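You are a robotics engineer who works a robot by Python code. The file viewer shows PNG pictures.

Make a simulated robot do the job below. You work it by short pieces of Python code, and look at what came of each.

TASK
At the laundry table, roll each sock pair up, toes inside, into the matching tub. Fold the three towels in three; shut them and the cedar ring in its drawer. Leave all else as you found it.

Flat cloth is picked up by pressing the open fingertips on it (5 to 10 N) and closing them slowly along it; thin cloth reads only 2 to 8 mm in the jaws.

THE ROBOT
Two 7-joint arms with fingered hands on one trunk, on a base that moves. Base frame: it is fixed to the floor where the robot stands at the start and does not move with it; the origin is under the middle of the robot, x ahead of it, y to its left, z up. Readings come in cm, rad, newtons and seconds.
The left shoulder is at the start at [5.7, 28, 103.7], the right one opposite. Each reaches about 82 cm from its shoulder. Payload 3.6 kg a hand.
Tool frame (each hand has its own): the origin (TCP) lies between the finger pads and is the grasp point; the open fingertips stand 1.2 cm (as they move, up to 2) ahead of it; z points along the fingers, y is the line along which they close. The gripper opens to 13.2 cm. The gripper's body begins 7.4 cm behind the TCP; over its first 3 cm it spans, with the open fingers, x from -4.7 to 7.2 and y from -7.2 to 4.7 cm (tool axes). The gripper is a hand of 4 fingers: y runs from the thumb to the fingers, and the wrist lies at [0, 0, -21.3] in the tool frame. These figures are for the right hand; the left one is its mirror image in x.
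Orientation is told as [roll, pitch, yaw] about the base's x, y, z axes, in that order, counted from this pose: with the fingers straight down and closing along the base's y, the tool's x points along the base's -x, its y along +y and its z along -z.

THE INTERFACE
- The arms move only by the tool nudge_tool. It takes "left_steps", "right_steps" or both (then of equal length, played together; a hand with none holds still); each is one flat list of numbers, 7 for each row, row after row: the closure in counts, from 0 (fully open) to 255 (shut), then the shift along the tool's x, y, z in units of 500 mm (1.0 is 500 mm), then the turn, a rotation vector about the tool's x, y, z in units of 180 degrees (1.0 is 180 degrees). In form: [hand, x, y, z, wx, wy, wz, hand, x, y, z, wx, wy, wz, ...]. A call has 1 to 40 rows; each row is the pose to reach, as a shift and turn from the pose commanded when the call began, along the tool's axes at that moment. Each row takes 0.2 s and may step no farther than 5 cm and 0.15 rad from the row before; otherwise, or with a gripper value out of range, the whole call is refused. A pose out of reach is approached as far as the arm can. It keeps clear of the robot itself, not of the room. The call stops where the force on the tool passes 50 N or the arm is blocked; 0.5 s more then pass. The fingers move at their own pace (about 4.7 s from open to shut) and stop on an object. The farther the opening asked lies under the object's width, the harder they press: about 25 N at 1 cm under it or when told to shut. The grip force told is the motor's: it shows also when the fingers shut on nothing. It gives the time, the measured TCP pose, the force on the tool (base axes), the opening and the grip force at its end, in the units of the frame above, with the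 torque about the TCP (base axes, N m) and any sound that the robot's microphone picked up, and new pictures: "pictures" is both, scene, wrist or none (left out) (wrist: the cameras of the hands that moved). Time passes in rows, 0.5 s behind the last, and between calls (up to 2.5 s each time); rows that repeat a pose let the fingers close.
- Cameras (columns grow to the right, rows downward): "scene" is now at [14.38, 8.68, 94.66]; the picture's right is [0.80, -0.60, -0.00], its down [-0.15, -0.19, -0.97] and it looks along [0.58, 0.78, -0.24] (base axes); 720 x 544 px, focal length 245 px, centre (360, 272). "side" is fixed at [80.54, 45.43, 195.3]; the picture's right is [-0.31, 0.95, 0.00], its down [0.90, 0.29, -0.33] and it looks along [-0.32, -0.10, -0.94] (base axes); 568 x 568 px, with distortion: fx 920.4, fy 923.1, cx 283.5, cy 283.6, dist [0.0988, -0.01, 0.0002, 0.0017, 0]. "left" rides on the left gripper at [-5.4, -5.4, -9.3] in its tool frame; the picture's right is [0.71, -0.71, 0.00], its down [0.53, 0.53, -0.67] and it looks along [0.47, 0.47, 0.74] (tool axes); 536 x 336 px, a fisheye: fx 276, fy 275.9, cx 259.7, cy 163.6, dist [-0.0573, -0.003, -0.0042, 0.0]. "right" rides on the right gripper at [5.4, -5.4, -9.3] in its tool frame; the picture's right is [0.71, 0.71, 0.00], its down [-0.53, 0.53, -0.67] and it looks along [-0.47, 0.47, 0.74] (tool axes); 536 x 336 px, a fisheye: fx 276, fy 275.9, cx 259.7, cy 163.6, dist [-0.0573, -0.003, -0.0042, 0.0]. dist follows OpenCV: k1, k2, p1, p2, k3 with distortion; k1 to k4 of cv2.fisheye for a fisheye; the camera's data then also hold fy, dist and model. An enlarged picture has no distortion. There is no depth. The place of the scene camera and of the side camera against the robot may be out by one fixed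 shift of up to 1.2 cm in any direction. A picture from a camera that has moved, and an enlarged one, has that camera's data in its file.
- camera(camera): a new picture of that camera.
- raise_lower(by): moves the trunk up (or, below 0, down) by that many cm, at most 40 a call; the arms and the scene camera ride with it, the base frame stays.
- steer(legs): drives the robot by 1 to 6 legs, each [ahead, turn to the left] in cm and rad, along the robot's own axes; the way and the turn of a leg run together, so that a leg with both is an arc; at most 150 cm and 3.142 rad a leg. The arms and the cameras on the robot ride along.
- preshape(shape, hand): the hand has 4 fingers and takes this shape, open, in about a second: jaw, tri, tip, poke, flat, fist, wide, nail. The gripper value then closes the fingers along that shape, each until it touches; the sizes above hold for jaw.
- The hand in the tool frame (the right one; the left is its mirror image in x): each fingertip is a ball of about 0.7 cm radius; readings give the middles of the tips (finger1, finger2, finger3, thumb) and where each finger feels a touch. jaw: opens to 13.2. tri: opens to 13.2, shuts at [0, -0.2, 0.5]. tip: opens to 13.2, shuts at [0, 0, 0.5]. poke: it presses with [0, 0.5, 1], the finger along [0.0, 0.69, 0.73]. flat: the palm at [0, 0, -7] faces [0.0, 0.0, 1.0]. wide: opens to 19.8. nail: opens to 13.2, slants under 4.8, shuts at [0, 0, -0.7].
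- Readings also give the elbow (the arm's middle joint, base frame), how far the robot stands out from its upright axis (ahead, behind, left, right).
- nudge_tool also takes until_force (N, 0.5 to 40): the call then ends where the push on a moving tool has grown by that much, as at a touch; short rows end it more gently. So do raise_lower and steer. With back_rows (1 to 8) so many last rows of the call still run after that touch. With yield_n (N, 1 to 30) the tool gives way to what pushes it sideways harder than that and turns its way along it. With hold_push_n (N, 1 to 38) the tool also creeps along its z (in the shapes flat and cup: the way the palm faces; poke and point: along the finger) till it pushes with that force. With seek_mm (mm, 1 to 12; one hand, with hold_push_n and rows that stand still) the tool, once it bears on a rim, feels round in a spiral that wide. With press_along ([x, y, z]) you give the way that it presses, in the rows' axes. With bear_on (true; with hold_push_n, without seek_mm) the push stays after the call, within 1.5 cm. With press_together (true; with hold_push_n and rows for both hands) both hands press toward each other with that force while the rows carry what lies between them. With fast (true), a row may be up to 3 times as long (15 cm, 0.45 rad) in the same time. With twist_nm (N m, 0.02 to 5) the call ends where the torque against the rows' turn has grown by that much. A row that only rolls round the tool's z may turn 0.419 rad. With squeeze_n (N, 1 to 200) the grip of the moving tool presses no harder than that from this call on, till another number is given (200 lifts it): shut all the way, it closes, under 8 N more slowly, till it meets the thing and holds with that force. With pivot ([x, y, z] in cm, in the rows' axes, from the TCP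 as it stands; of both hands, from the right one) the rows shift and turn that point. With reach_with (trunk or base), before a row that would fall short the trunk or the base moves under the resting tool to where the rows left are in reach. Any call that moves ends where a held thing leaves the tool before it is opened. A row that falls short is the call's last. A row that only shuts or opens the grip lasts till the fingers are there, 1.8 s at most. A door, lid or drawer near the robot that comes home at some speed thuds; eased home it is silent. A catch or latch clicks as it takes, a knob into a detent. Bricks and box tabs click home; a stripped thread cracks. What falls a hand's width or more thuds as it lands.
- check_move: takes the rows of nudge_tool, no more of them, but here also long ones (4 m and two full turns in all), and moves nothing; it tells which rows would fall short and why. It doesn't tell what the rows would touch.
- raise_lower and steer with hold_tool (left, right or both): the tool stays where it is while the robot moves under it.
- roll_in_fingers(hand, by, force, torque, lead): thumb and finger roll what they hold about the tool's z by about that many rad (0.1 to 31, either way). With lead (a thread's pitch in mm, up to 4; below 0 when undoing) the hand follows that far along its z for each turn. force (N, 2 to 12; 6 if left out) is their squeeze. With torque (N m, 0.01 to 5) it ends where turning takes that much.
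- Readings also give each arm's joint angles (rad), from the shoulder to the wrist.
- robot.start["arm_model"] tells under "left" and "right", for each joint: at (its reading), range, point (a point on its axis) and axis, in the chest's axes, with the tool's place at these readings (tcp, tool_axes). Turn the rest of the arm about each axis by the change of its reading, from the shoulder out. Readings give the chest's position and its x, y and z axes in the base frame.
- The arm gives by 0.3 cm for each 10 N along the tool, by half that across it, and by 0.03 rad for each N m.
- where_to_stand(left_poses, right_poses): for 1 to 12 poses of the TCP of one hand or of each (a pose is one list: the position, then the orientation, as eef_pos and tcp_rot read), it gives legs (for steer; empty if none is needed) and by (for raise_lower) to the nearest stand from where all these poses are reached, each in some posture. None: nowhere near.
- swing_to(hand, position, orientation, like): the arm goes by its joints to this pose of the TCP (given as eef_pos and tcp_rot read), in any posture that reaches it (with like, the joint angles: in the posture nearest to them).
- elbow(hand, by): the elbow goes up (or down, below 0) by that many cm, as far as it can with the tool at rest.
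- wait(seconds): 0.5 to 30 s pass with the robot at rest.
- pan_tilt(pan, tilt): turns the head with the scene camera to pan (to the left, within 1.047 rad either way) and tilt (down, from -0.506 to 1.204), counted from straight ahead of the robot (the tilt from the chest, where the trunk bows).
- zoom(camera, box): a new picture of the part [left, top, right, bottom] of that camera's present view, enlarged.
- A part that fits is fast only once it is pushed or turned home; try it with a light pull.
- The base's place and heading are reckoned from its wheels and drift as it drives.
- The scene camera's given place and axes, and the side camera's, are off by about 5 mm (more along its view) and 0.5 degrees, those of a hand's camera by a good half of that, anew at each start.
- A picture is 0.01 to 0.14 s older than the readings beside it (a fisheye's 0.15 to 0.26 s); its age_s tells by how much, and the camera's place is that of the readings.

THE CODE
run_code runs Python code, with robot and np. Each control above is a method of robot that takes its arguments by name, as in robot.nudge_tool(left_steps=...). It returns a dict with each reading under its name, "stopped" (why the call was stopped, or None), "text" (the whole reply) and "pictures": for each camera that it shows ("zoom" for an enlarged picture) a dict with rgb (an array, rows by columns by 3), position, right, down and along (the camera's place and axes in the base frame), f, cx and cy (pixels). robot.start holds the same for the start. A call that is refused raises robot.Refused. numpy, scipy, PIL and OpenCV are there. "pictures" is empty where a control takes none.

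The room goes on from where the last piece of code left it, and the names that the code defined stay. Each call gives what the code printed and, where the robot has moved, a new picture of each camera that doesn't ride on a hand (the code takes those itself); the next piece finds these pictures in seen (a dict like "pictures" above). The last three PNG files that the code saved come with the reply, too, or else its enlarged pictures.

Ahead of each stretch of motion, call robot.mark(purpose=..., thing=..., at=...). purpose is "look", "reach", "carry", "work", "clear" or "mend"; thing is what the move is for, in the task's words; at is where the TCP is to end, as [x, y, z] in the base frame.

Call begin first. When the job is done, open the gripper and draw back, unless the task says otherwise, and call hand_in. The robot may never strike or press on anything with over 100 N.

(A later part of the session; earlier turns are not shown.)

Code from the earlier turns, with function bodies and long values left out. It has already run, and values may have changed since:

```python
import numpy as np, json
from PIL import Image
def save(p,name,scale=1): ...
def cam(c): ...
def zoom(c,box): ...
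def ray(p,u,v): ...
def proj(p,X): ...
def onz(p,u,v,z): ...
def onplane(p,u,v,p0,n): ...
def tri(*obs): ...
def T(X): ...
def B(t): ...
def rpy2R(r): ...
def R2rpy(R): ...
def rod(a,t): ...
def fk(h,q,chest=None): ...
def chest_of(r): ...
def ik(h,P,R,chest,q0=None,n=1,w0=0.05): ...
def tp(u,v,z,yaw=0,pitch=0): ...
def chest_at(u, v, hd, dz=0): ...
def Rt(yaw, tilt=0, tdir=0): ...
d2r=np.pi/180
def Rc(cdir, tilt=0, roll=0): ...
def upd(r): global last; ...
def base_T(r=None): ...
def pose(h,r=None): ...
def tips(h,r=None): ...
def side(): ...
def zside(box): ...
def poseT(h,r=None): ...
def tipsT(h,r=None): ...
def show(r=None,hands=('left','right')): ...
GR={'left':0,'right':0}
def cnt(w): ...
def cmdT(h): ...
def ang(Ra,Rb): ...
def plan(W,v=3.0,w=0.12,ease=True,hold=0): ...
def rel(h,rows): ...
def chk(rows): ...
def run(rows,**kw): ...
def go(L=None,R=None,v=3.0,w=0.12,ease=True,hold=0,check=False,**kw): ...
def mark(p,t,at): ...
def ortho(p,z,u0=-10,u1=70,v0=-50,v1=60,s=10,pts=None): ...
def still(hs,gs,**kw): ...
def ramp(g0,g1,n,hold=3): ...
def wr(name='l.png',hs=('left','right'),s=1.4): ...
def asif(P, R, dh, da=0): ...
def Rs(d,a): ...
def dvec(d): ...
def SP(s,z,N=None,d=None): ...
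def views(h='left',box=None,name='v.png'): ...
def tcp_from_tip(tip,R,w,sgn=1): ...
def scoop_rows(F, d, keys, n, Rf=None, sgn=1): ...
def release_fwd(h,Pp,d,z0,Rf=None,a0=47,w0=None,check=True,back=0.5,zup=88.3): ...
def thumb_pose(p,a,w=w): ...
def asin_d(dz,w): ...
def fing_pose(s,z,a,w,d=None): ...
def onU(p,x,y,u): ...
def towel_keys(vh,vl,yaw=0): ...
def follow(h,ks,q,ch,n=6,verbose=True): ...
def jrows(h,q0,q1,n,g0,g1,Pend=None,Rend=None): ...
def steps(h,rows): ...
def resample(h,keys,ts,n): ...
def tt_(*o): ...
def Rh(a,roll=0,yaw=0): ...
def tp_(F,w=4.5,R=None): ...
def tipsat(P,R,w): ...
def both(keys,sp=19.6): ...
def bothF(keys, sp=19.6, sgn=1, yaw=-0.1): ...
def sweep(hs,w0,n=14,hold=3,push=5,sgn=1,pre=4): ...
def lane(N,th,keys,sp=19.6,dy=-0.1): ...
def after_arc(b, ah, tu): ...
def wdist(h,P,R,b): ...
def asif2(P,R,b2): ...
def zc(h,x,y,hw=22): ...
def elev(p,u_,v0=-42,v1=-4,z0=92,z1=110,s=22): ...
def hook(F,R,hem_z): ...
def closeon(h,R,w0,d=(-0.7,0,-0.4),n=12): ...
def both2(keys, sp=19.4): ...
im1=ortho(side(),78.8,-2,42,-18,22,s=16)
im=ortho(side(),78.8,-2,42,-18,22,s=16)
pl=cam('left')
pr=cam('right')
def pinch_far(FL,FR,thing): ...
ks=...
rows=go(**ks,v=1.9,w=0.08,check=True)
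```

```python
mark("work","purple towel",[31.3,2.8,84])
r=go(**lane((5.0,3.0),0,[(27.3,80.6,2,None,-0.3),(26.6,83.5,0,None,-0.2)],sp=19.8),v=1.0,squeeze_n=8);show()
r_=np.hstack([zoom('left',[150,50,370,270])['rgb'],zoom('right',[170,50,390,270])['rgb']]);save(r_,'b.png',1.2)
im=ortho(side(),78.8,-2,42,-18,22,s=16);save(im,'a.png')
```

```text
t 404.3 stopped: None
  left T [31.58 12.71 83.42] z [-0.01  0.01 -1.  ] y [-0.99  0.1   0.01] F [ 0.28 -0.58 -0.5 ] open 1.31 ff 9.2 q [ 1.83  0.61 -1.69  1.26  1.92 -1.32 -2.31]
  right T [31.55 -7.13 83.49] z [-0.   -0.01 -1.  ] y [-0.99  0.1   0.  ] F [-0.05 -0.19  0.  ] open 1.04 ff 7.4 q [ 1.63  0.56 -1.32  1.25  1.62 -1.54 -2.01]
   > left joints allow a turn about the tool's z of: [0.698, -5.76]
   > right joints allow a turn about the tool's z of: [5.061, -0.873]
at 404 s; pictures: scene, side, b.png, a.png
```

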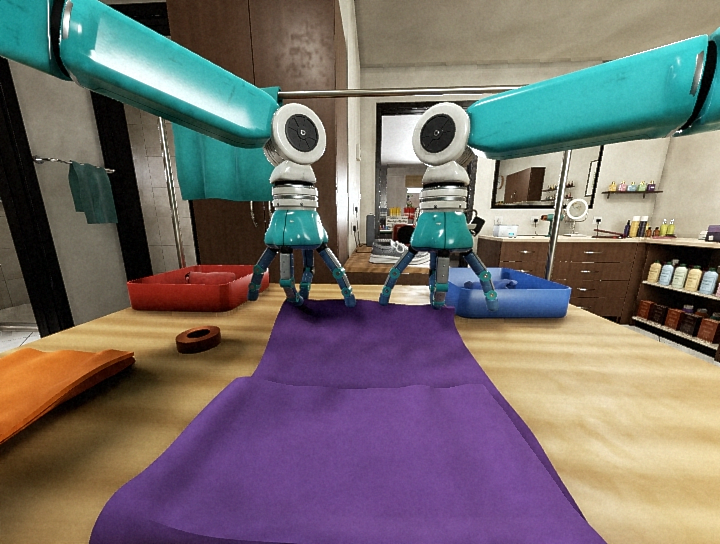

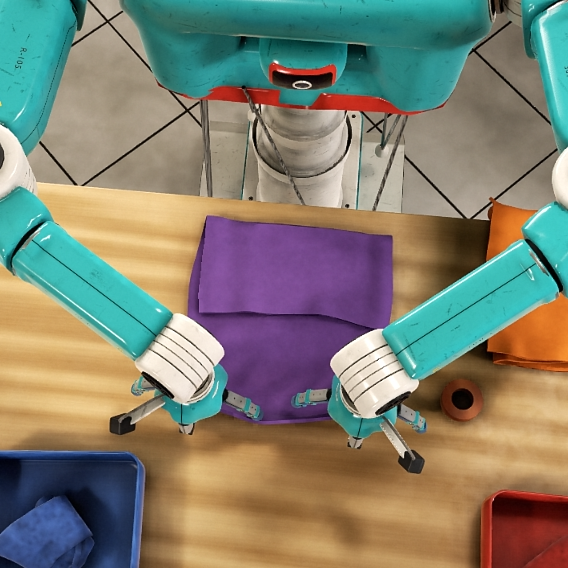

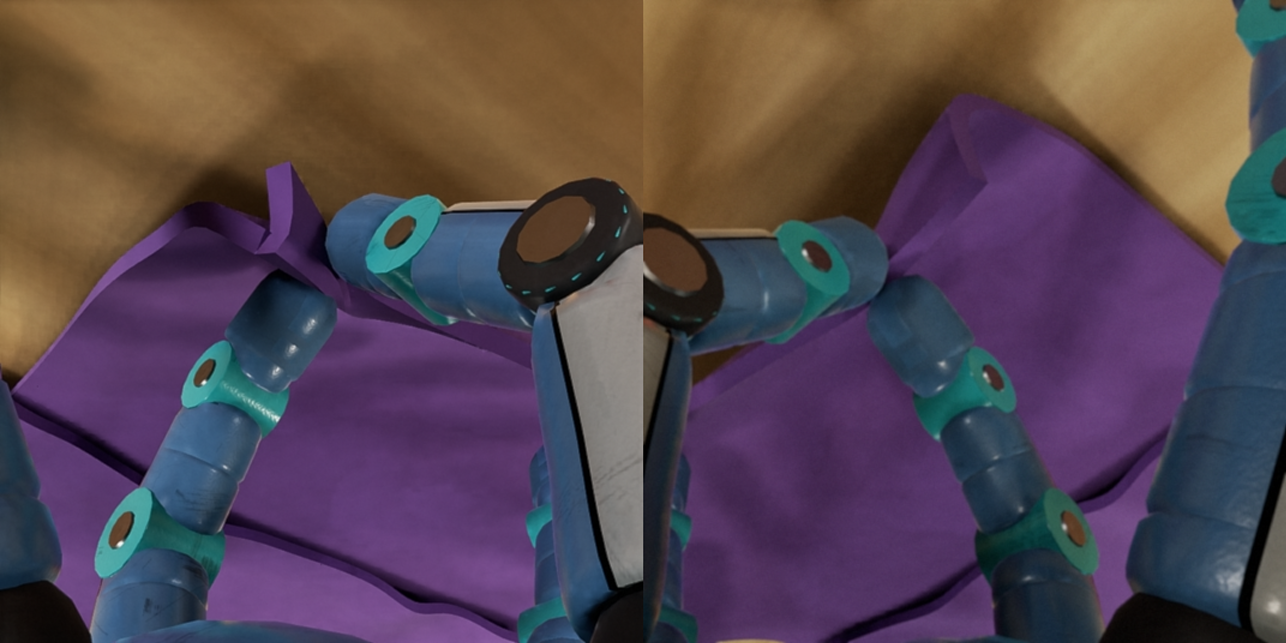

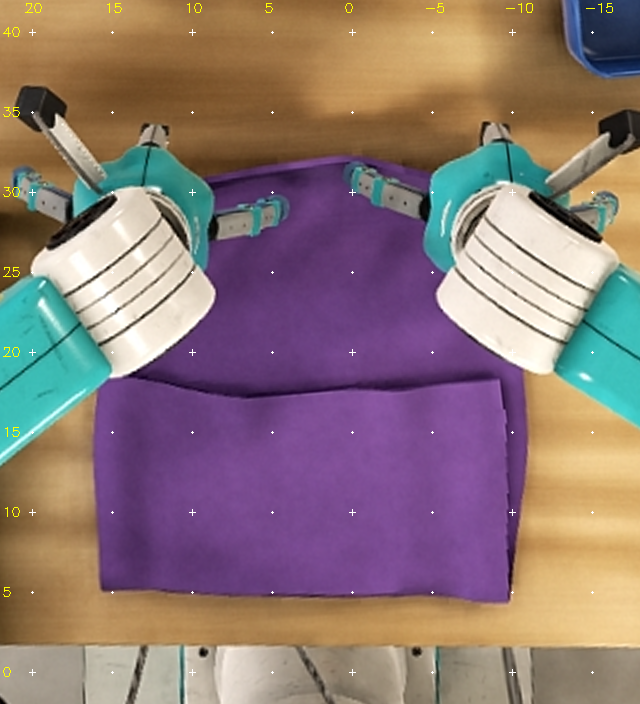

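```python
Nn=(5.7,3.0)
mark("work","purple towel",[8.1,3.0,81.7])
r=go(**lane(Nn,-0.025,[(22,89.2,-2),(14.6,91.8,-8),(8,89.4,-15),(3.9,85,-20),(2.4,81.7,-22)],sp=19.7),v=2.0,w=0.08);show()
im1=ortho(side(),79.3,-2,32,-18,22,s=16)
mark("clear","purple towel",[6.3,3.0,84.2])
r=go(**lane(Nn,-0.025,[(1.3,82.1,-16,cnt(3.0)),(0.8,84.2,-8,cnt(4.2))],sp=19.9),v=1.2,w=0.06);show()
im=ortho(side(),79.3,-2,32,-18,22,s=16);save(np.hstack([im1,im]),'a.png')
r_=np.hstack([cam('left')['rgb'],cam('right')['rgb']]);save(r_,'b.png',1.5)
```

```text
t 408.3 stopped: None
  left T [ 8.38 12.86 81.59] z [ 0.37 -0.05 -0.93] y [-0.92  0.11 -0.37] F [ 0.19 -0.05 -1.2 ] open 1.22 ff 7.5 q [ 2.53  0.45 -2.29  2.51  0.96 -0.61 -0.56]
  right T [ 7.84 -6.93 81.56] z [ 0.37 -0.04 -0.93] y [-0.92  0.11 -0.37] F [ 0.05 -0.22  0.1 ] open 1.06 ff 8.1 q [ 1.7   0.59 -1.49  2.43  1.22 -1.62 -0.8 ]
   > left joints allow a turn about the tool's z of: [1.745, -3.665]
   > right joints allow a turn about the tool's z of: [3.84, -2.269]
t 410.8 stopped: None
  left T [ 6.72 12.88 84.28] z [ 0.14 -0.02 -0.99] y [-0.98  0.12 -0.14] F [ 0.34  0.13 -0.9 ] open 4.22 ff 0.1 q [ 2.65  0.52 -2.34  2.41  1.84 -0.38 -1.44]
  right T [ 6.21 -6.99 84.24] z [ 0.14 -0.02 -0.99] y [-0.98  0.12 -0.14] F [ 0.03 -0.31  0.1 ] open 4.14 ff 0.1 q [ 1.68  0.69 -1.34  2.37  1.51 -1.53 -0.97]
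   > left joints allow a turn about the tool's z of: [1.571, -5.411]
   > right joints allow a turn about the tool's z of: [4.014, -1.92]
at 411 s; pictures: scene, side, a.png, b.png
```

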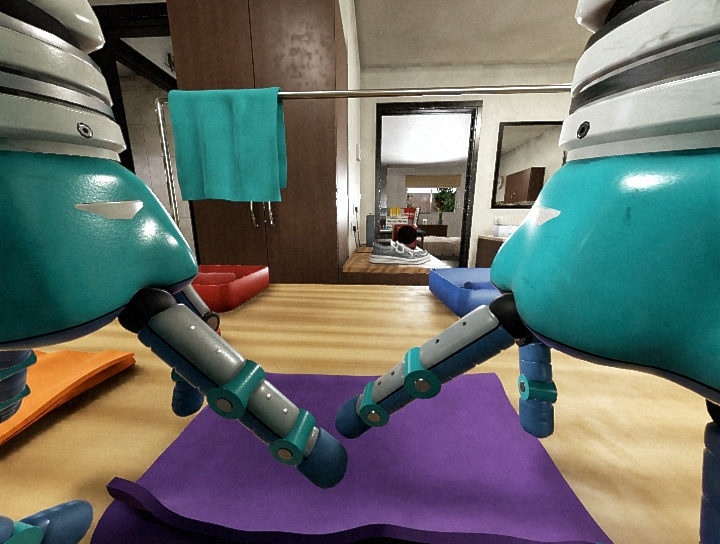

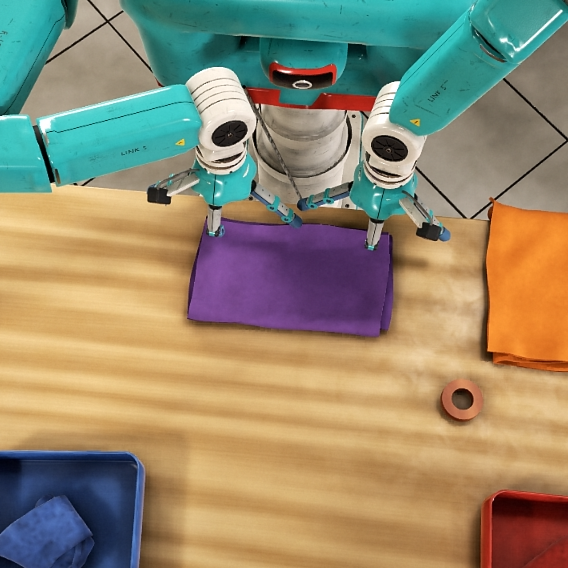

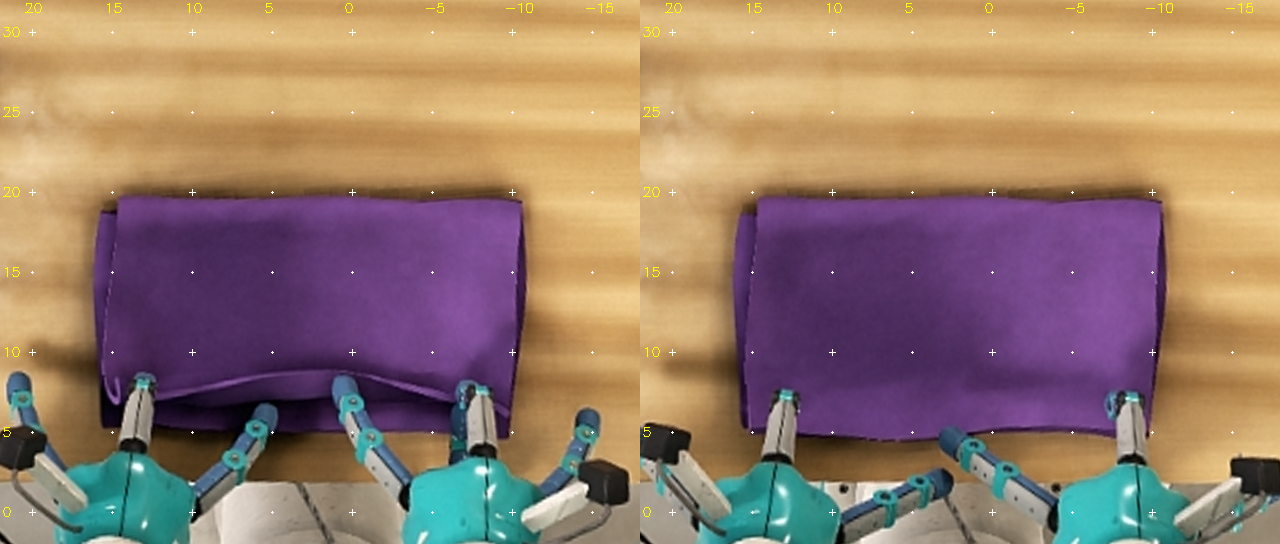

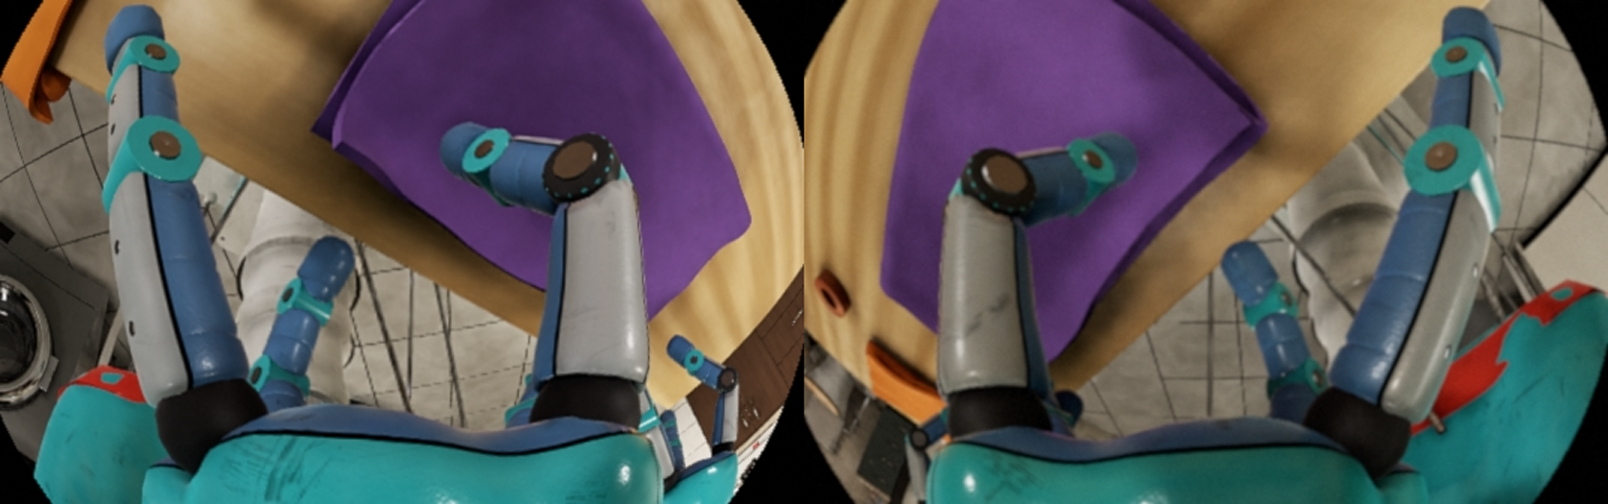

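```python
Ra=Rh(0,0,35*d2r);Rb=Rh(0,0,-55*d2r)
ks=dict(L=[([12,21,88],Rh(-18,0,0),cnt(6)),([24,27,93],Rh(-48,0,0.1),cnt(8.5))],R=[([9.5,-2.5,84.3],Rh(-3,0,0.2),cnt(6.5)),([13.1,3.2,80.8],Ra,cnt(9))])
rows=go(**ks,v=2.5,check=True)
t_=chk({'right':rows['right']+[(np.array([10.5,-10,80.5]),Rh(0,0,-0.1),cnt(9)),(np.array([9.6,-24,80.5]),Rb,cnt(9))],'left':rows['left']+[rows['left'][-1]]*2});print(t_)
if t_.startswith('every'):
    mark("reach","purple towel",[13.1,3.2,80.6])
    r=run(rows);show()
    mark("carry","purple towel",[9.6,-24,80])
    z0=cmdT('right')[0][2]
    rows=plan({'right':[([11.5,-5,z0],Rh(0,0,0.3)),([10.2,-15,z0],Rh(0,0,-0.35)),([9.7,-24,z0],Rb)]},v=1.8,w=0.09)
    p0,R0c=cmdT('right');rows['right']=[(p0,R0c,GR['right'])]*4+rows['right']
    r=run(rows,hold_push_n=4);show()
    im=ortho(side(),79.3,-10,32,-42,5,s=16);save(im,'a.png')
    save(cam('right'),'r.png',1.5)
```

```text
11 rows: every row is in reach
left fingertips at the last pose, as now bent (base frame): [[44.0, 69.0, 93.2], [45.7, 60.1, 90.5], [49.6, 51.2, 93.6], [49.2, 61.2, 94.6]]
right fingertips at the last pose, as now bent (base frame): [[49.0, 28.5, 81.6], [40.0, 32.9, 80.2], [34.8, 41.4, 81.6], [43.7, 37.0, 80.2]]
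every row is in reach
left fingertips at the last pose, as now bent (base frame): [[44.0, 69.0, 93.2], [45.7, 60.1, 90.5], [49.6, 51.2, 93.6], [49.2, 61.2, 94.6]]
right fingertips at the last pose, as now bent (base frame): [[38.2, 0.5, 81.3], [42.5, 9.5, 79.9], [51.0, 14.8, 81.4], [46.6, 5.9, 79.9]]
t 413.4 stopped: None
  left T [24.02 26.89 93.01] z [ 0.74  0.07 -0.67] y [-0.67 -0.06 -0.74] F [ 0.28  0.76 -3.1 ] open 8.42 ff 0.1 q [ 2.33  1.23 -2.23  2.43  0.84 -1.06 -1.15]
  right T [13.15  3.18 80.77] z [-0.  0. -1.] y [-0.82 -0.57  0.  ] F [ 0.01 -0.41  0.4 ] open 8.91 ff 0.1 q [ 1.65  0.41 -1.37  1.79  1.57 -1.47 -2.03]
   > left joints allow a turn about the tool's z of: [2.094, -4.538]
   > right joints allow a turn about the tool's z of: [5.061, -0.873]
t 418.7 stopped: None
  left T [24.02 26.91 92.96] z [ 0.74  0.07 -0.67] y [-0.67 -0.06 -0.74] F [ 0.06  0.7  -3.  ] open 8.42 ff 0.0 q [ 2.33  1.23 -2.23  2.43  0.84 -1.06 -1.15]
  right T [  9.55 -23.99  80.  ] z [-0.  0. -1.] y [-0.57  0.82  0.  ] F [-0.4   0.91  3.7 ] open 6.5 ff 0.9 q [ 1.35  1.33 -1.32  2.42  1.51 -1.39 -0.79]
   > right joints allow a turn about the tool's z of: [3.665, -2.094]
at 419 s; pictures: scene, side, a.png, r.png
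```

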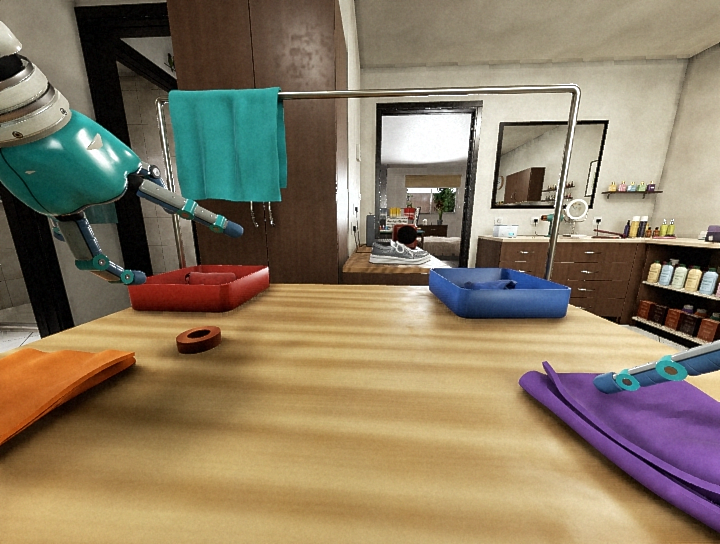

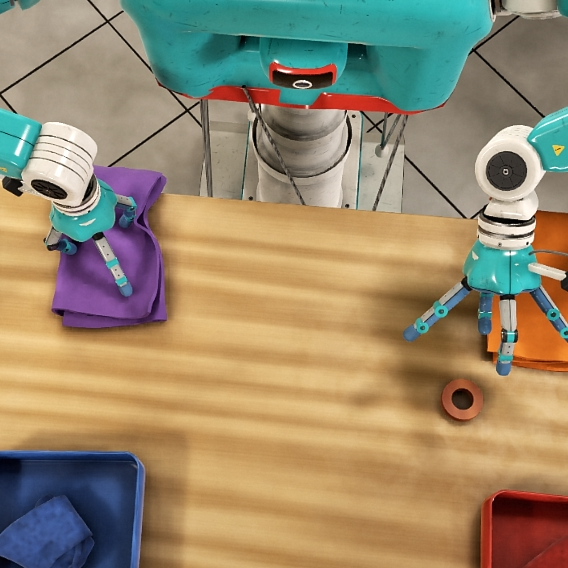

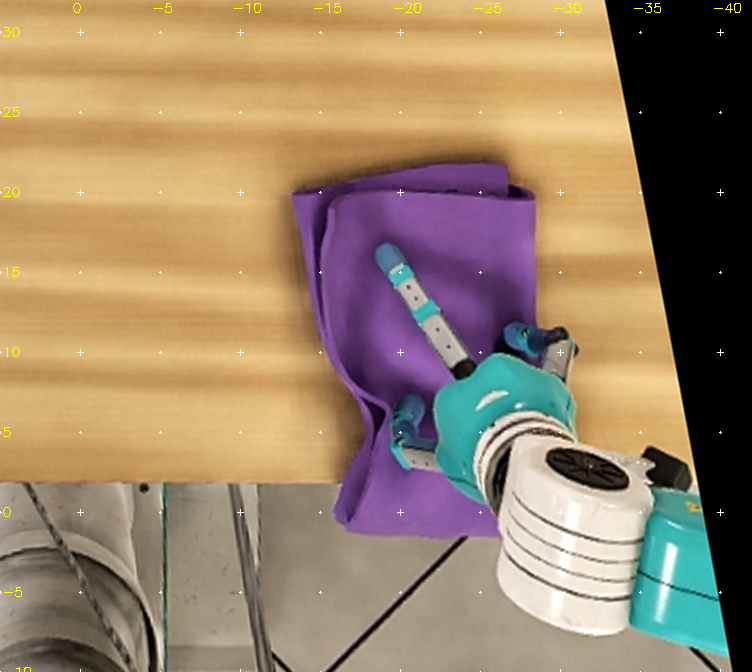

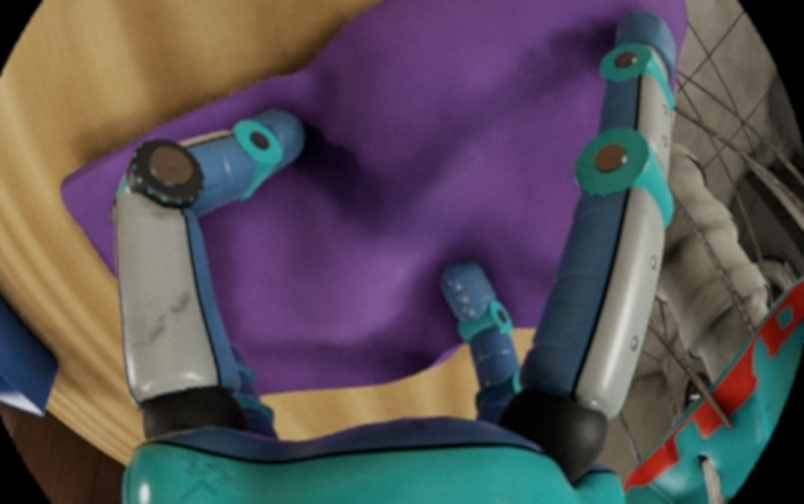

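```python
p0,R0c=cmdT('right')
mark("carry","purple towel",p0+[-1.5,0,0])
r=go(R=[(p0+[-1.5,0,0.1],R0c,cnt(11))],v=0.5);show()
p0,R0c=poseT('right')
mark("clear","purple towel",p0+[1,0,5])
r=go(R=[(p0+[0,0,2.5],R0c),(p0+[3,1.5,7],Rh(-12,0,-0.75))],v=1.8);show()
im=ortho(side(),79.3,-10,32,-42,5,s=16);save(im,'a.png')
save(cam('right'),'r.png',1.5)
```

```text
t 421.0 stopped: None
  left T [24.03 26.89 92.97] z [ 0.74  0.07 -0.67] y [-0.67 -0.06 -0.74] F [ 0.16  0.68 -3.1 ] open 8.42 ff 0.1 q [ 2.33  1.23 -2.23  2.43  0.84 -1.06 -1.15]
  right T [  8.09 -24.04  80.04] z [-0. -0. -1.] y [-0.57  0.82  0.  ] F [ 0.5  -0.94  1.5 ] open 11.7 ff 5.2 q [ 1.34  1.35 -1.31  2.47  1.5  -1.39 -0.75]
   > right joints allow a turn about the tool's z of: [3.665, -2.269]
t 422.2 stopped: stopped in row 4 (right hand): the held thing left the tool; the commanded pose is now the measured one
  left T [24.06 26.92 92.95] z [ 0.74  0.07 -0.67] y [-0.67 -0.06 -0.74] F [ 0.06  0.7  -3.2 ] open 8.42 ff 0.0 q [ 2.33  1.23 -2.23  2.43  0.84 -1.06 -1.15]
  right T [  8.64 -23.78  84.26] z [ 0.05 -0.06 -1.  ] y [-0.63  0.77 -0.08] F [-0.26 -0.25  0.  ] open 10.37 ff 0.0 q [ 1.46  1.34 -1.26  2.49  1.59 -1.49 -0.76]
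   > right joints allow a turn about the tool's z of: [3.665, -2.094]
   > stopped in row 4 (right hand): the held thing left the tool; the commanded pose is now the measured one
at 423 s; pictures: scene, side, a.png, r.png
```

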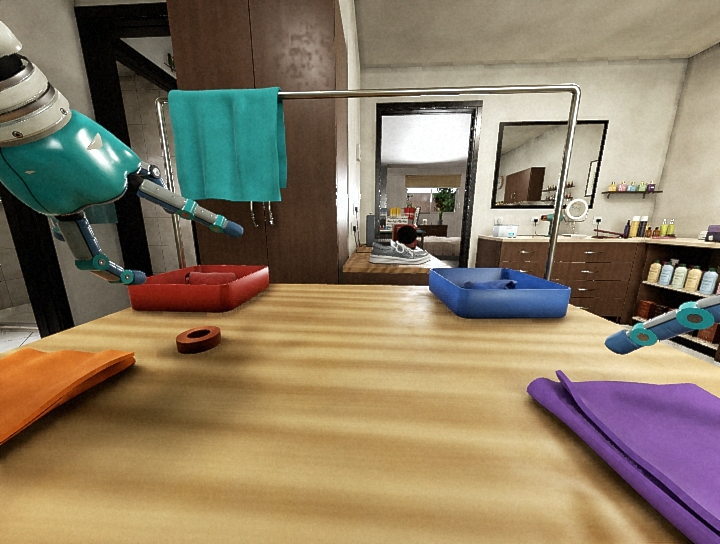

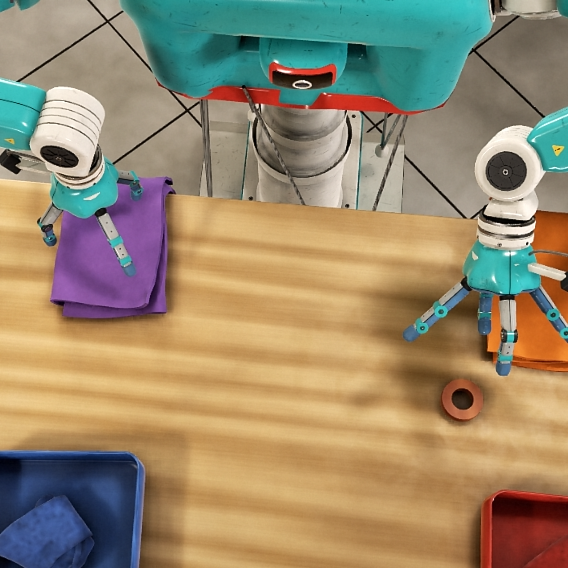

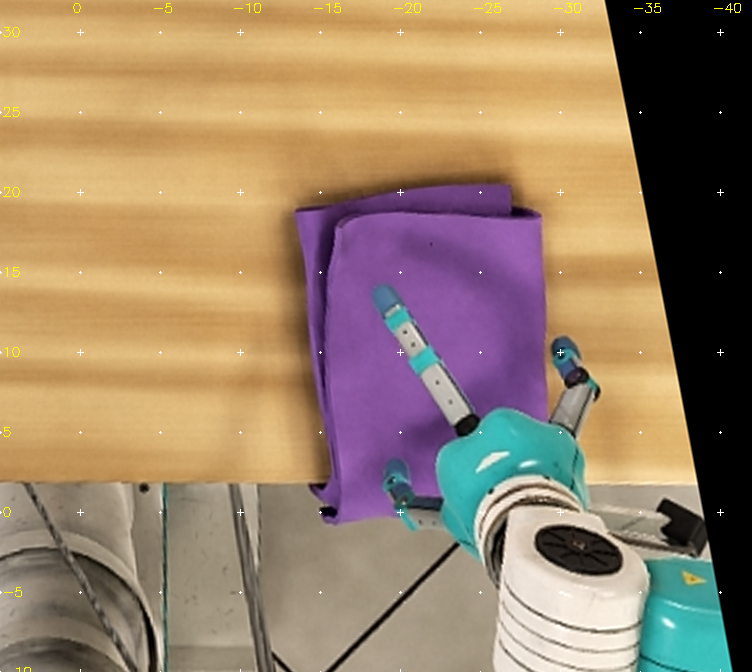

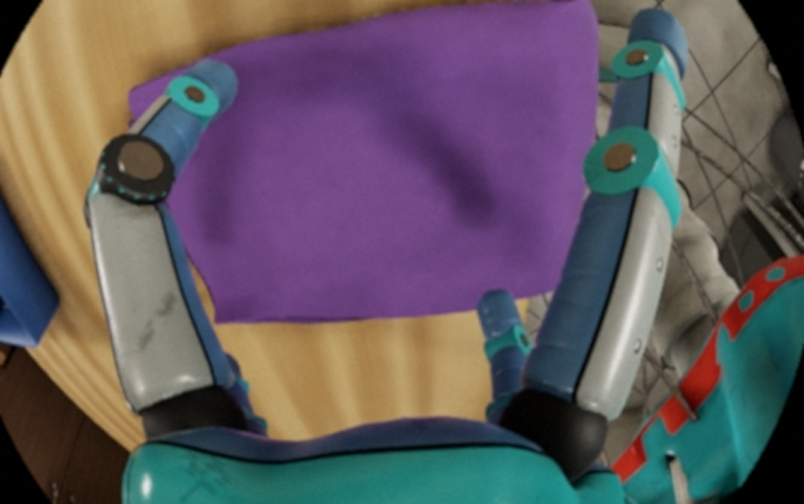

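```python
b2=after_arc(base_T(),6,0.31);print(b2)
RLp=Rh(-115,7,0.03);RRp=Rh(-115,7,0.25)
PLp=tcp_from_tip([46.5,45,97.6],RLp,9);PRp=tcp_from_tip([46.5,24.3,97.4],RRp,9)
aL=asif2(PLp,RLp,b2);aR=asif2(PRp,RRp,b2);print(aL[0],aR[0])
GR['right']=cnt(10.4)
ks=dict(L=[([28,26.5,95],Rh(-62,1,0.0),cnt(9)),([37,25.5,98.5],Rh(-88,4,-0.14)),(aL[0],aL[1])],
        R=[([15,-19,90],Rh(-30,0,-0.45),cnt(9.5)),([30,-7,97],Rh(-78,4,-0.15),cnt(9)),(aR[0],aR[1])])
rows=go(**ks,v=4,w=0.13,check=True)
gL=asif2(tcp_from_tip([57,45,98],RLp,9),RLp,b2);gR=asif2(tcp_from_tip([56.7,25.7,97.8],RRp,9),RRp,b2)
print(chk({'left':rows['left']+[(gL[0],gL[1],cnt(9))],'right':rows['right']+[(gR[0],gR[1],cnt(9))]}))
print(wdist('left',tcp_from_tip([57,45,98],RLp,9),RLp,b2),wdist('right',tcp_from_tip([56.7,25.7,97.8],RRp,9),RRp,b2))
```

```text
[-17.1    1.17   0.32]
[ 48.09  23.85 102.  ] [ 41.81   3.56 101.8 ]
18 rows: every row is in reach
left fingertips at the last pose, as now bent (base frame): [[70.9, 71.9, 102.8], [73.8, 63.5, 97.7], [70.5, 53.5, 100.5], [69.6, 62.5, 106.6]]
right fingertips at the last pose, as now bent (base frame): [[71.1, 32.5, 100.4], [72.6, 43.0, 96.5], [66.9, 51.0, 102.5], [67.8, 40.7, 107.6]]
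every row is in reach
left fingertips at the last pose, as now bent (base frame): [[81.4, 71.1, 103.2], [84.3, 62.6, 98.1], [80.9, 52.6, 100.9], [80.1, 61.6, 107.0]]
right fingertips at the last pose, as now bent (base frame): [[81.4, 33.1, 100.8], [82.9, 43.6, 96.9], [77.2, 51.5, 102.9], [78.0, 41.2, 108.0]]
58.36298018453631 58.87065947578308
at 423 s; pictures: scene, side
```

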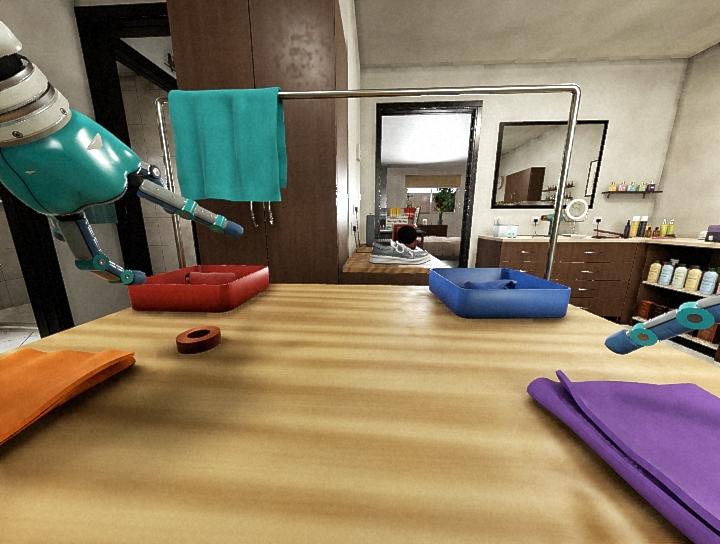

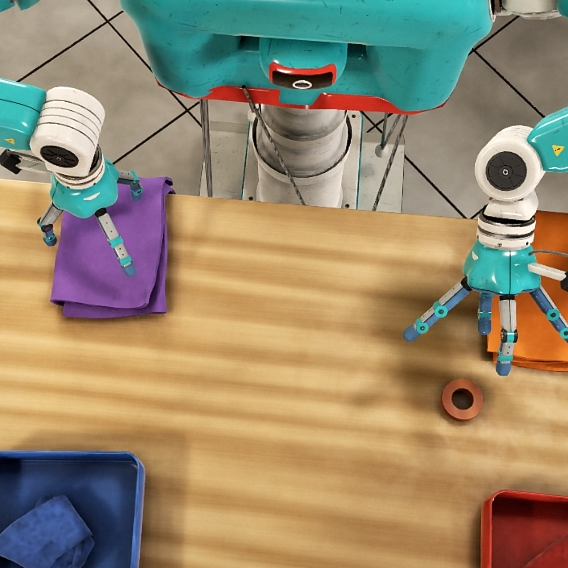

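```python
zT=zoom('scene',[160,150,300,220])
mark("reach","teal towel",PLp)
r=run(rows);show()
r=upd(robot.steer(legs=[[6,0.31]],until_force=None) if False else robot.steer(legs=[[6,0.31]]));show();print(base_T())
pl=cam('left');pr=cam('right');save(np.hstack([pl['rgb'],pr['rgb']]),'b.png',1.6)
save(np.vstack([elev(pl,53.6,16,54),elev(pr,53.6,16,54)]),'a.png')
```

```text
t 427.2 stopped: None
  left T [ 48.08  23.76 101.92] z [ 0.87 -0.25  0.42] y [ 0.43  0.   -0.9 ] F [-1.7   1.52 -5.6 ] open 8.83 ff 0.1 q [ 1.72  0.88 -2.05  1.46 -0.77 -1.17 -0.52]
  right T [ 41.76   3.51 101.82] z [ 0.9  -0.05  0.42] y [ 0.43  0.09 -0.9 ] F [-0.5 -0.4 -0.9] open 8.94 ff 0.0 q [ 1.9   0.19 -2.01  1.29 -0.01 -1.65 -0.77]
   > left joints allow a turn about the tool's z of: [2.793, -6.283]
   > right joints allow a turn about the tool's z of: [4.538, -0.524]
t 429.2 stopped: None
  left T [ 44.05  43.65 101.98] z [0.9  0.02 0.43] y [ 0.42  0.13 -0.9 ] F [-1.84  1.35 -5.4 ] open 8.83 ff 0.0 q [ 1.72  0.88 -2.05  1.46 -0.78 -1.17 -0.5 ]
  right T [ 44.13  22.4  101.83] z [0.88 0.22 0.42] y [ 0.38  0.22 -0.9 ] F [-0.21 -0.46 -1.  ] open 8.94 ff 0.0 q [ 1.9   0.19 -2.    1.29 -0.01 -1.65 -0.77]
[-17.11   0.53   0.32]
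at 429 s; pictures: scene, side, b.png, a.png
```

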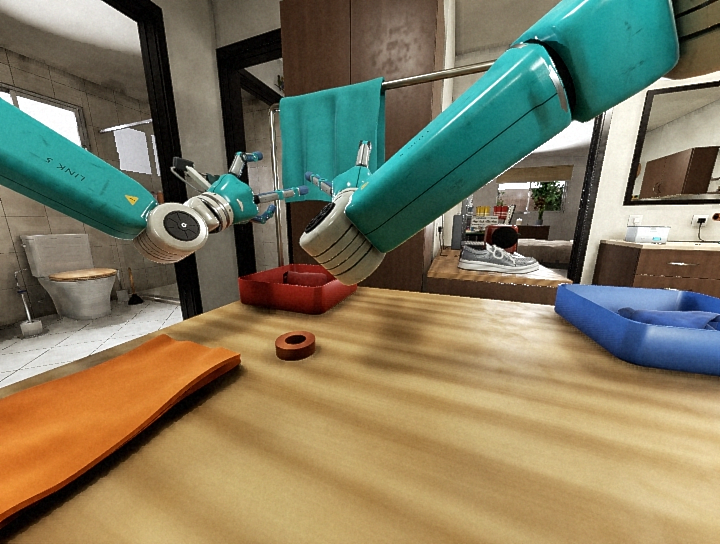

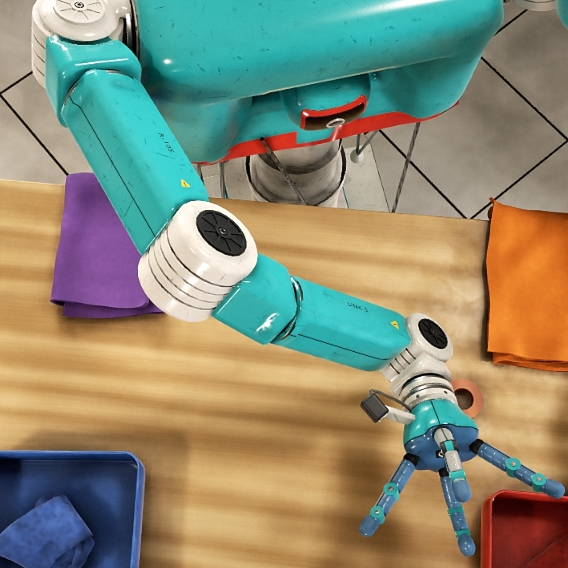

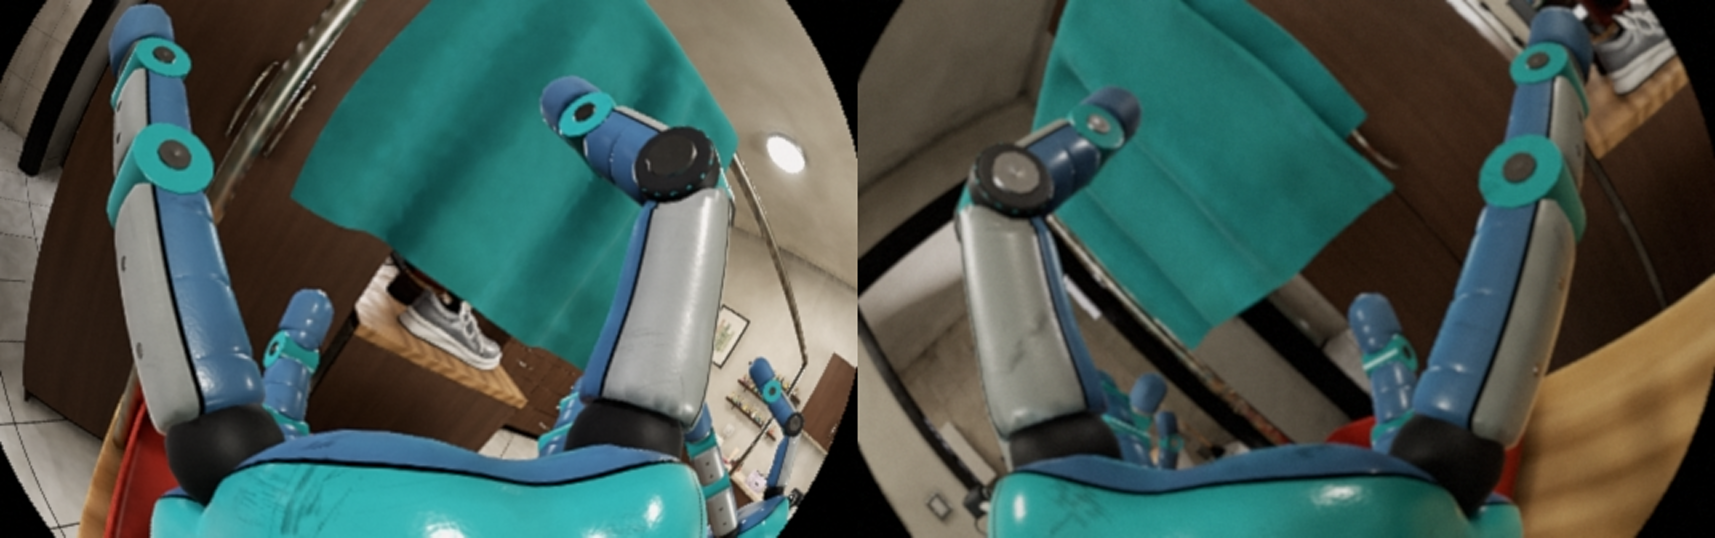

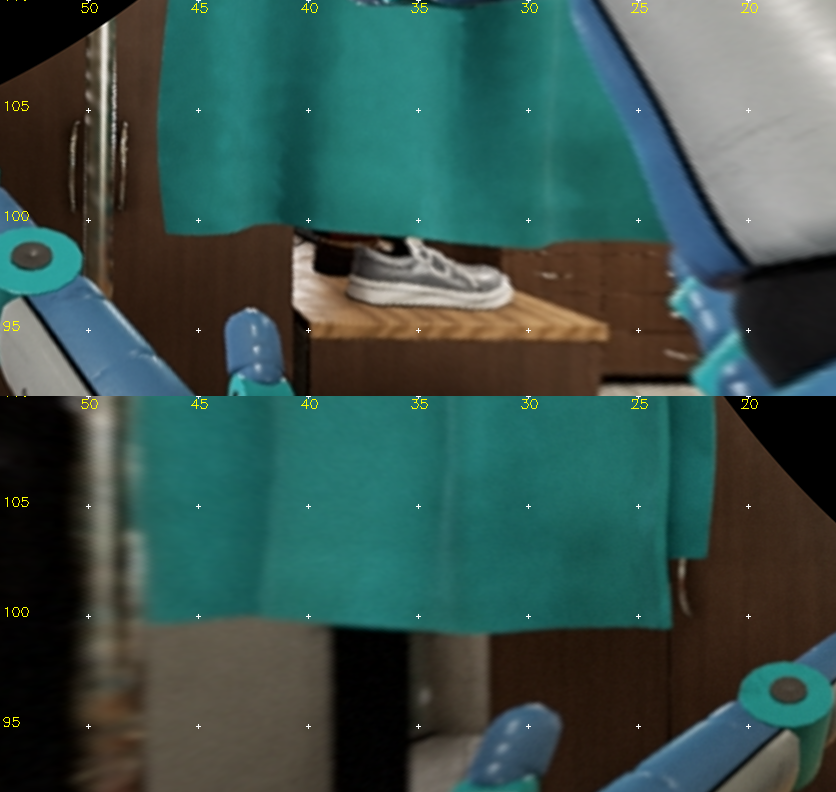

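```python
print('left',tt_((pl,291/1.6,196/1.6),(pr,(1191-857.6)/1.6,349/1.6)))
psT=cam('scene');zT2=zoom('scene',[270,150,400,230]);save(zT2,'a.png',1.3);save(zT,'b.png',1.3)
for u_ in (52,53,54,55): print(u_,onU(pr,(1394-857.6)/1.6,188/1.6,u_).round(1),onU(pl,291/1.6,196/1.6,u_).round(1))
z1=zoom('right',[290,70,370,150]);save(z1,'r.png')
```

```text
left (array([53.1, 46.4, 99.7]), array([0.13, 0.13]))
52 [52.  22.7 99.6] [52.  46.5 99.8]
53 [53.  23.2 99.5] [53.  46.5 99.6]
54 [54.  23.8 99.3] [54.  46.4 99.4]
55 [55.  24.3 99.2] [55.  46.3 99.2]
at 429 s; pictures: a.png, b.png, r.png
```

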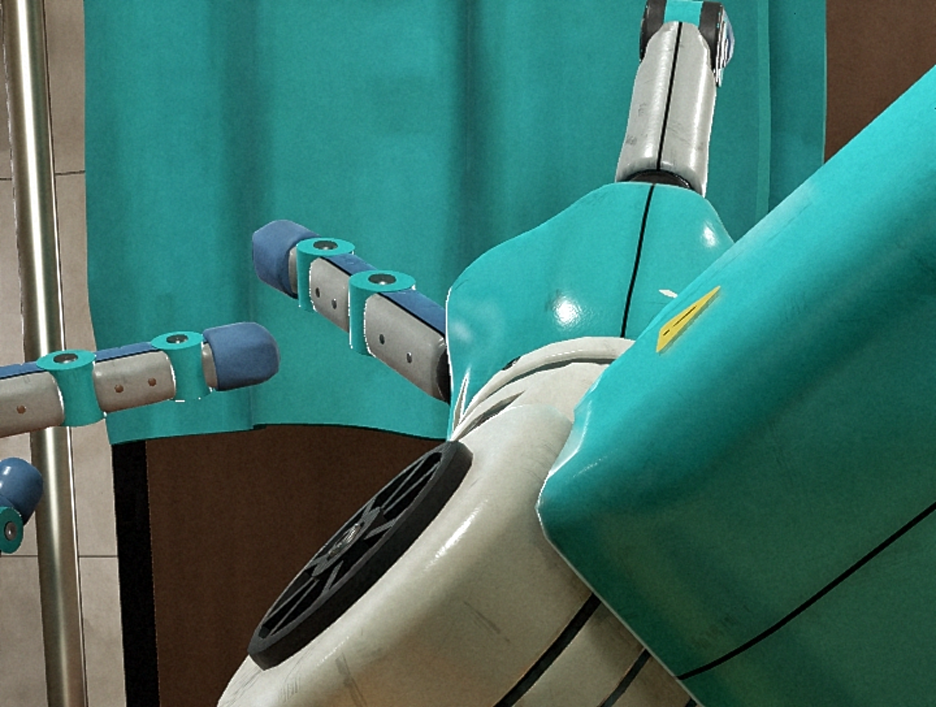

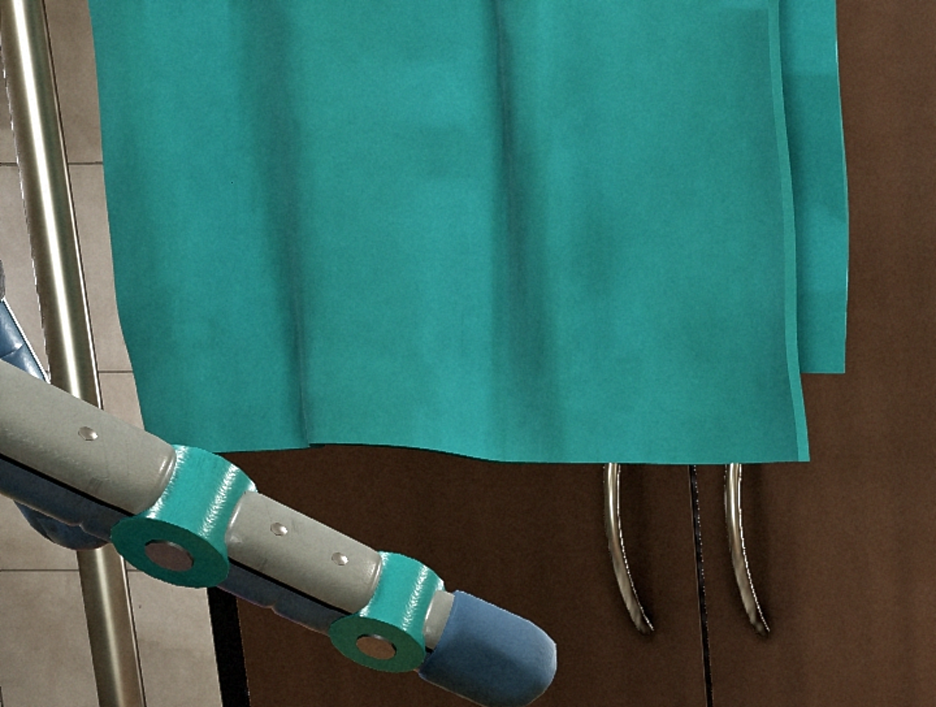

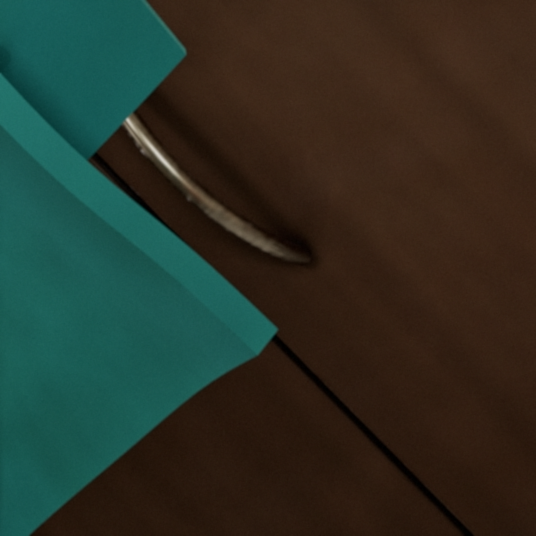

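```python
RLg=Rh(-116,7,0.03);RRg=Rh(-116,7,0.25)
ks=dict(L=hook([56.3,43.8],RLg,99.35),R=hook([55.9,25.7],RRg,99.05))
rows=go(**ks,v=1.5,w=0.06,check=True)
mark("reach","teal towel",ks['L'][-1][0])
r=run(rows);show()
r_=np.hstack([zoom('left',[130,40,370,280])['rgb'],zoom('right',[170,40,410,280])['rgb']]);save(r_,'b.png',1.3)
save(zoom('scene',[250,130,400,240]),'a.png',1.3)
```

```text
11 rows: every row is in reach
left fingertips at the last pose, as now bent (base frame): [[68.1, 91.3, 106.0], [73.7, 84.2, 100.8], [73.4, 73.6, 103.7], [69.7, 81.8, 109.9]]
right fingertips at the last pose, as now bent (base frame): [[79.4, 56.2, 103.6], [77.4, 66.5, 100.7], [70.0, 72.5, 105.7], [74.1, 63.4, 109.8]]
t 431.8 stopped: None
  left T [ 52.53  43.21 105.12] z [0.9  0.02 0.44] y [ 0.43  0.13 -0.89] F [-1.72  1.43 -5.5 ] open 7.01 ff 0.1 q [ 1.71  0.64 -2.01  0.96 -0.78 -0.94 -0.34]
  right T [ 52.44  24.6  105.06] z [0.87 0.22 0.44] y [ 0.39  0.23 -0.89] F [-0.31 -0.44 -1.  ] open 6.14 ff 2.9 q [ 1.83  0.1  -1.99  0.79 -0.07 -1.27 -0.76]
   > left joints allow a turn about the tool's z of: [2.793, -3.665]
   > right joints allow a turn about the tool's z of: [4.189, -0.524]
at 432 s; pictures: scene, side, b.png, a.png
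```

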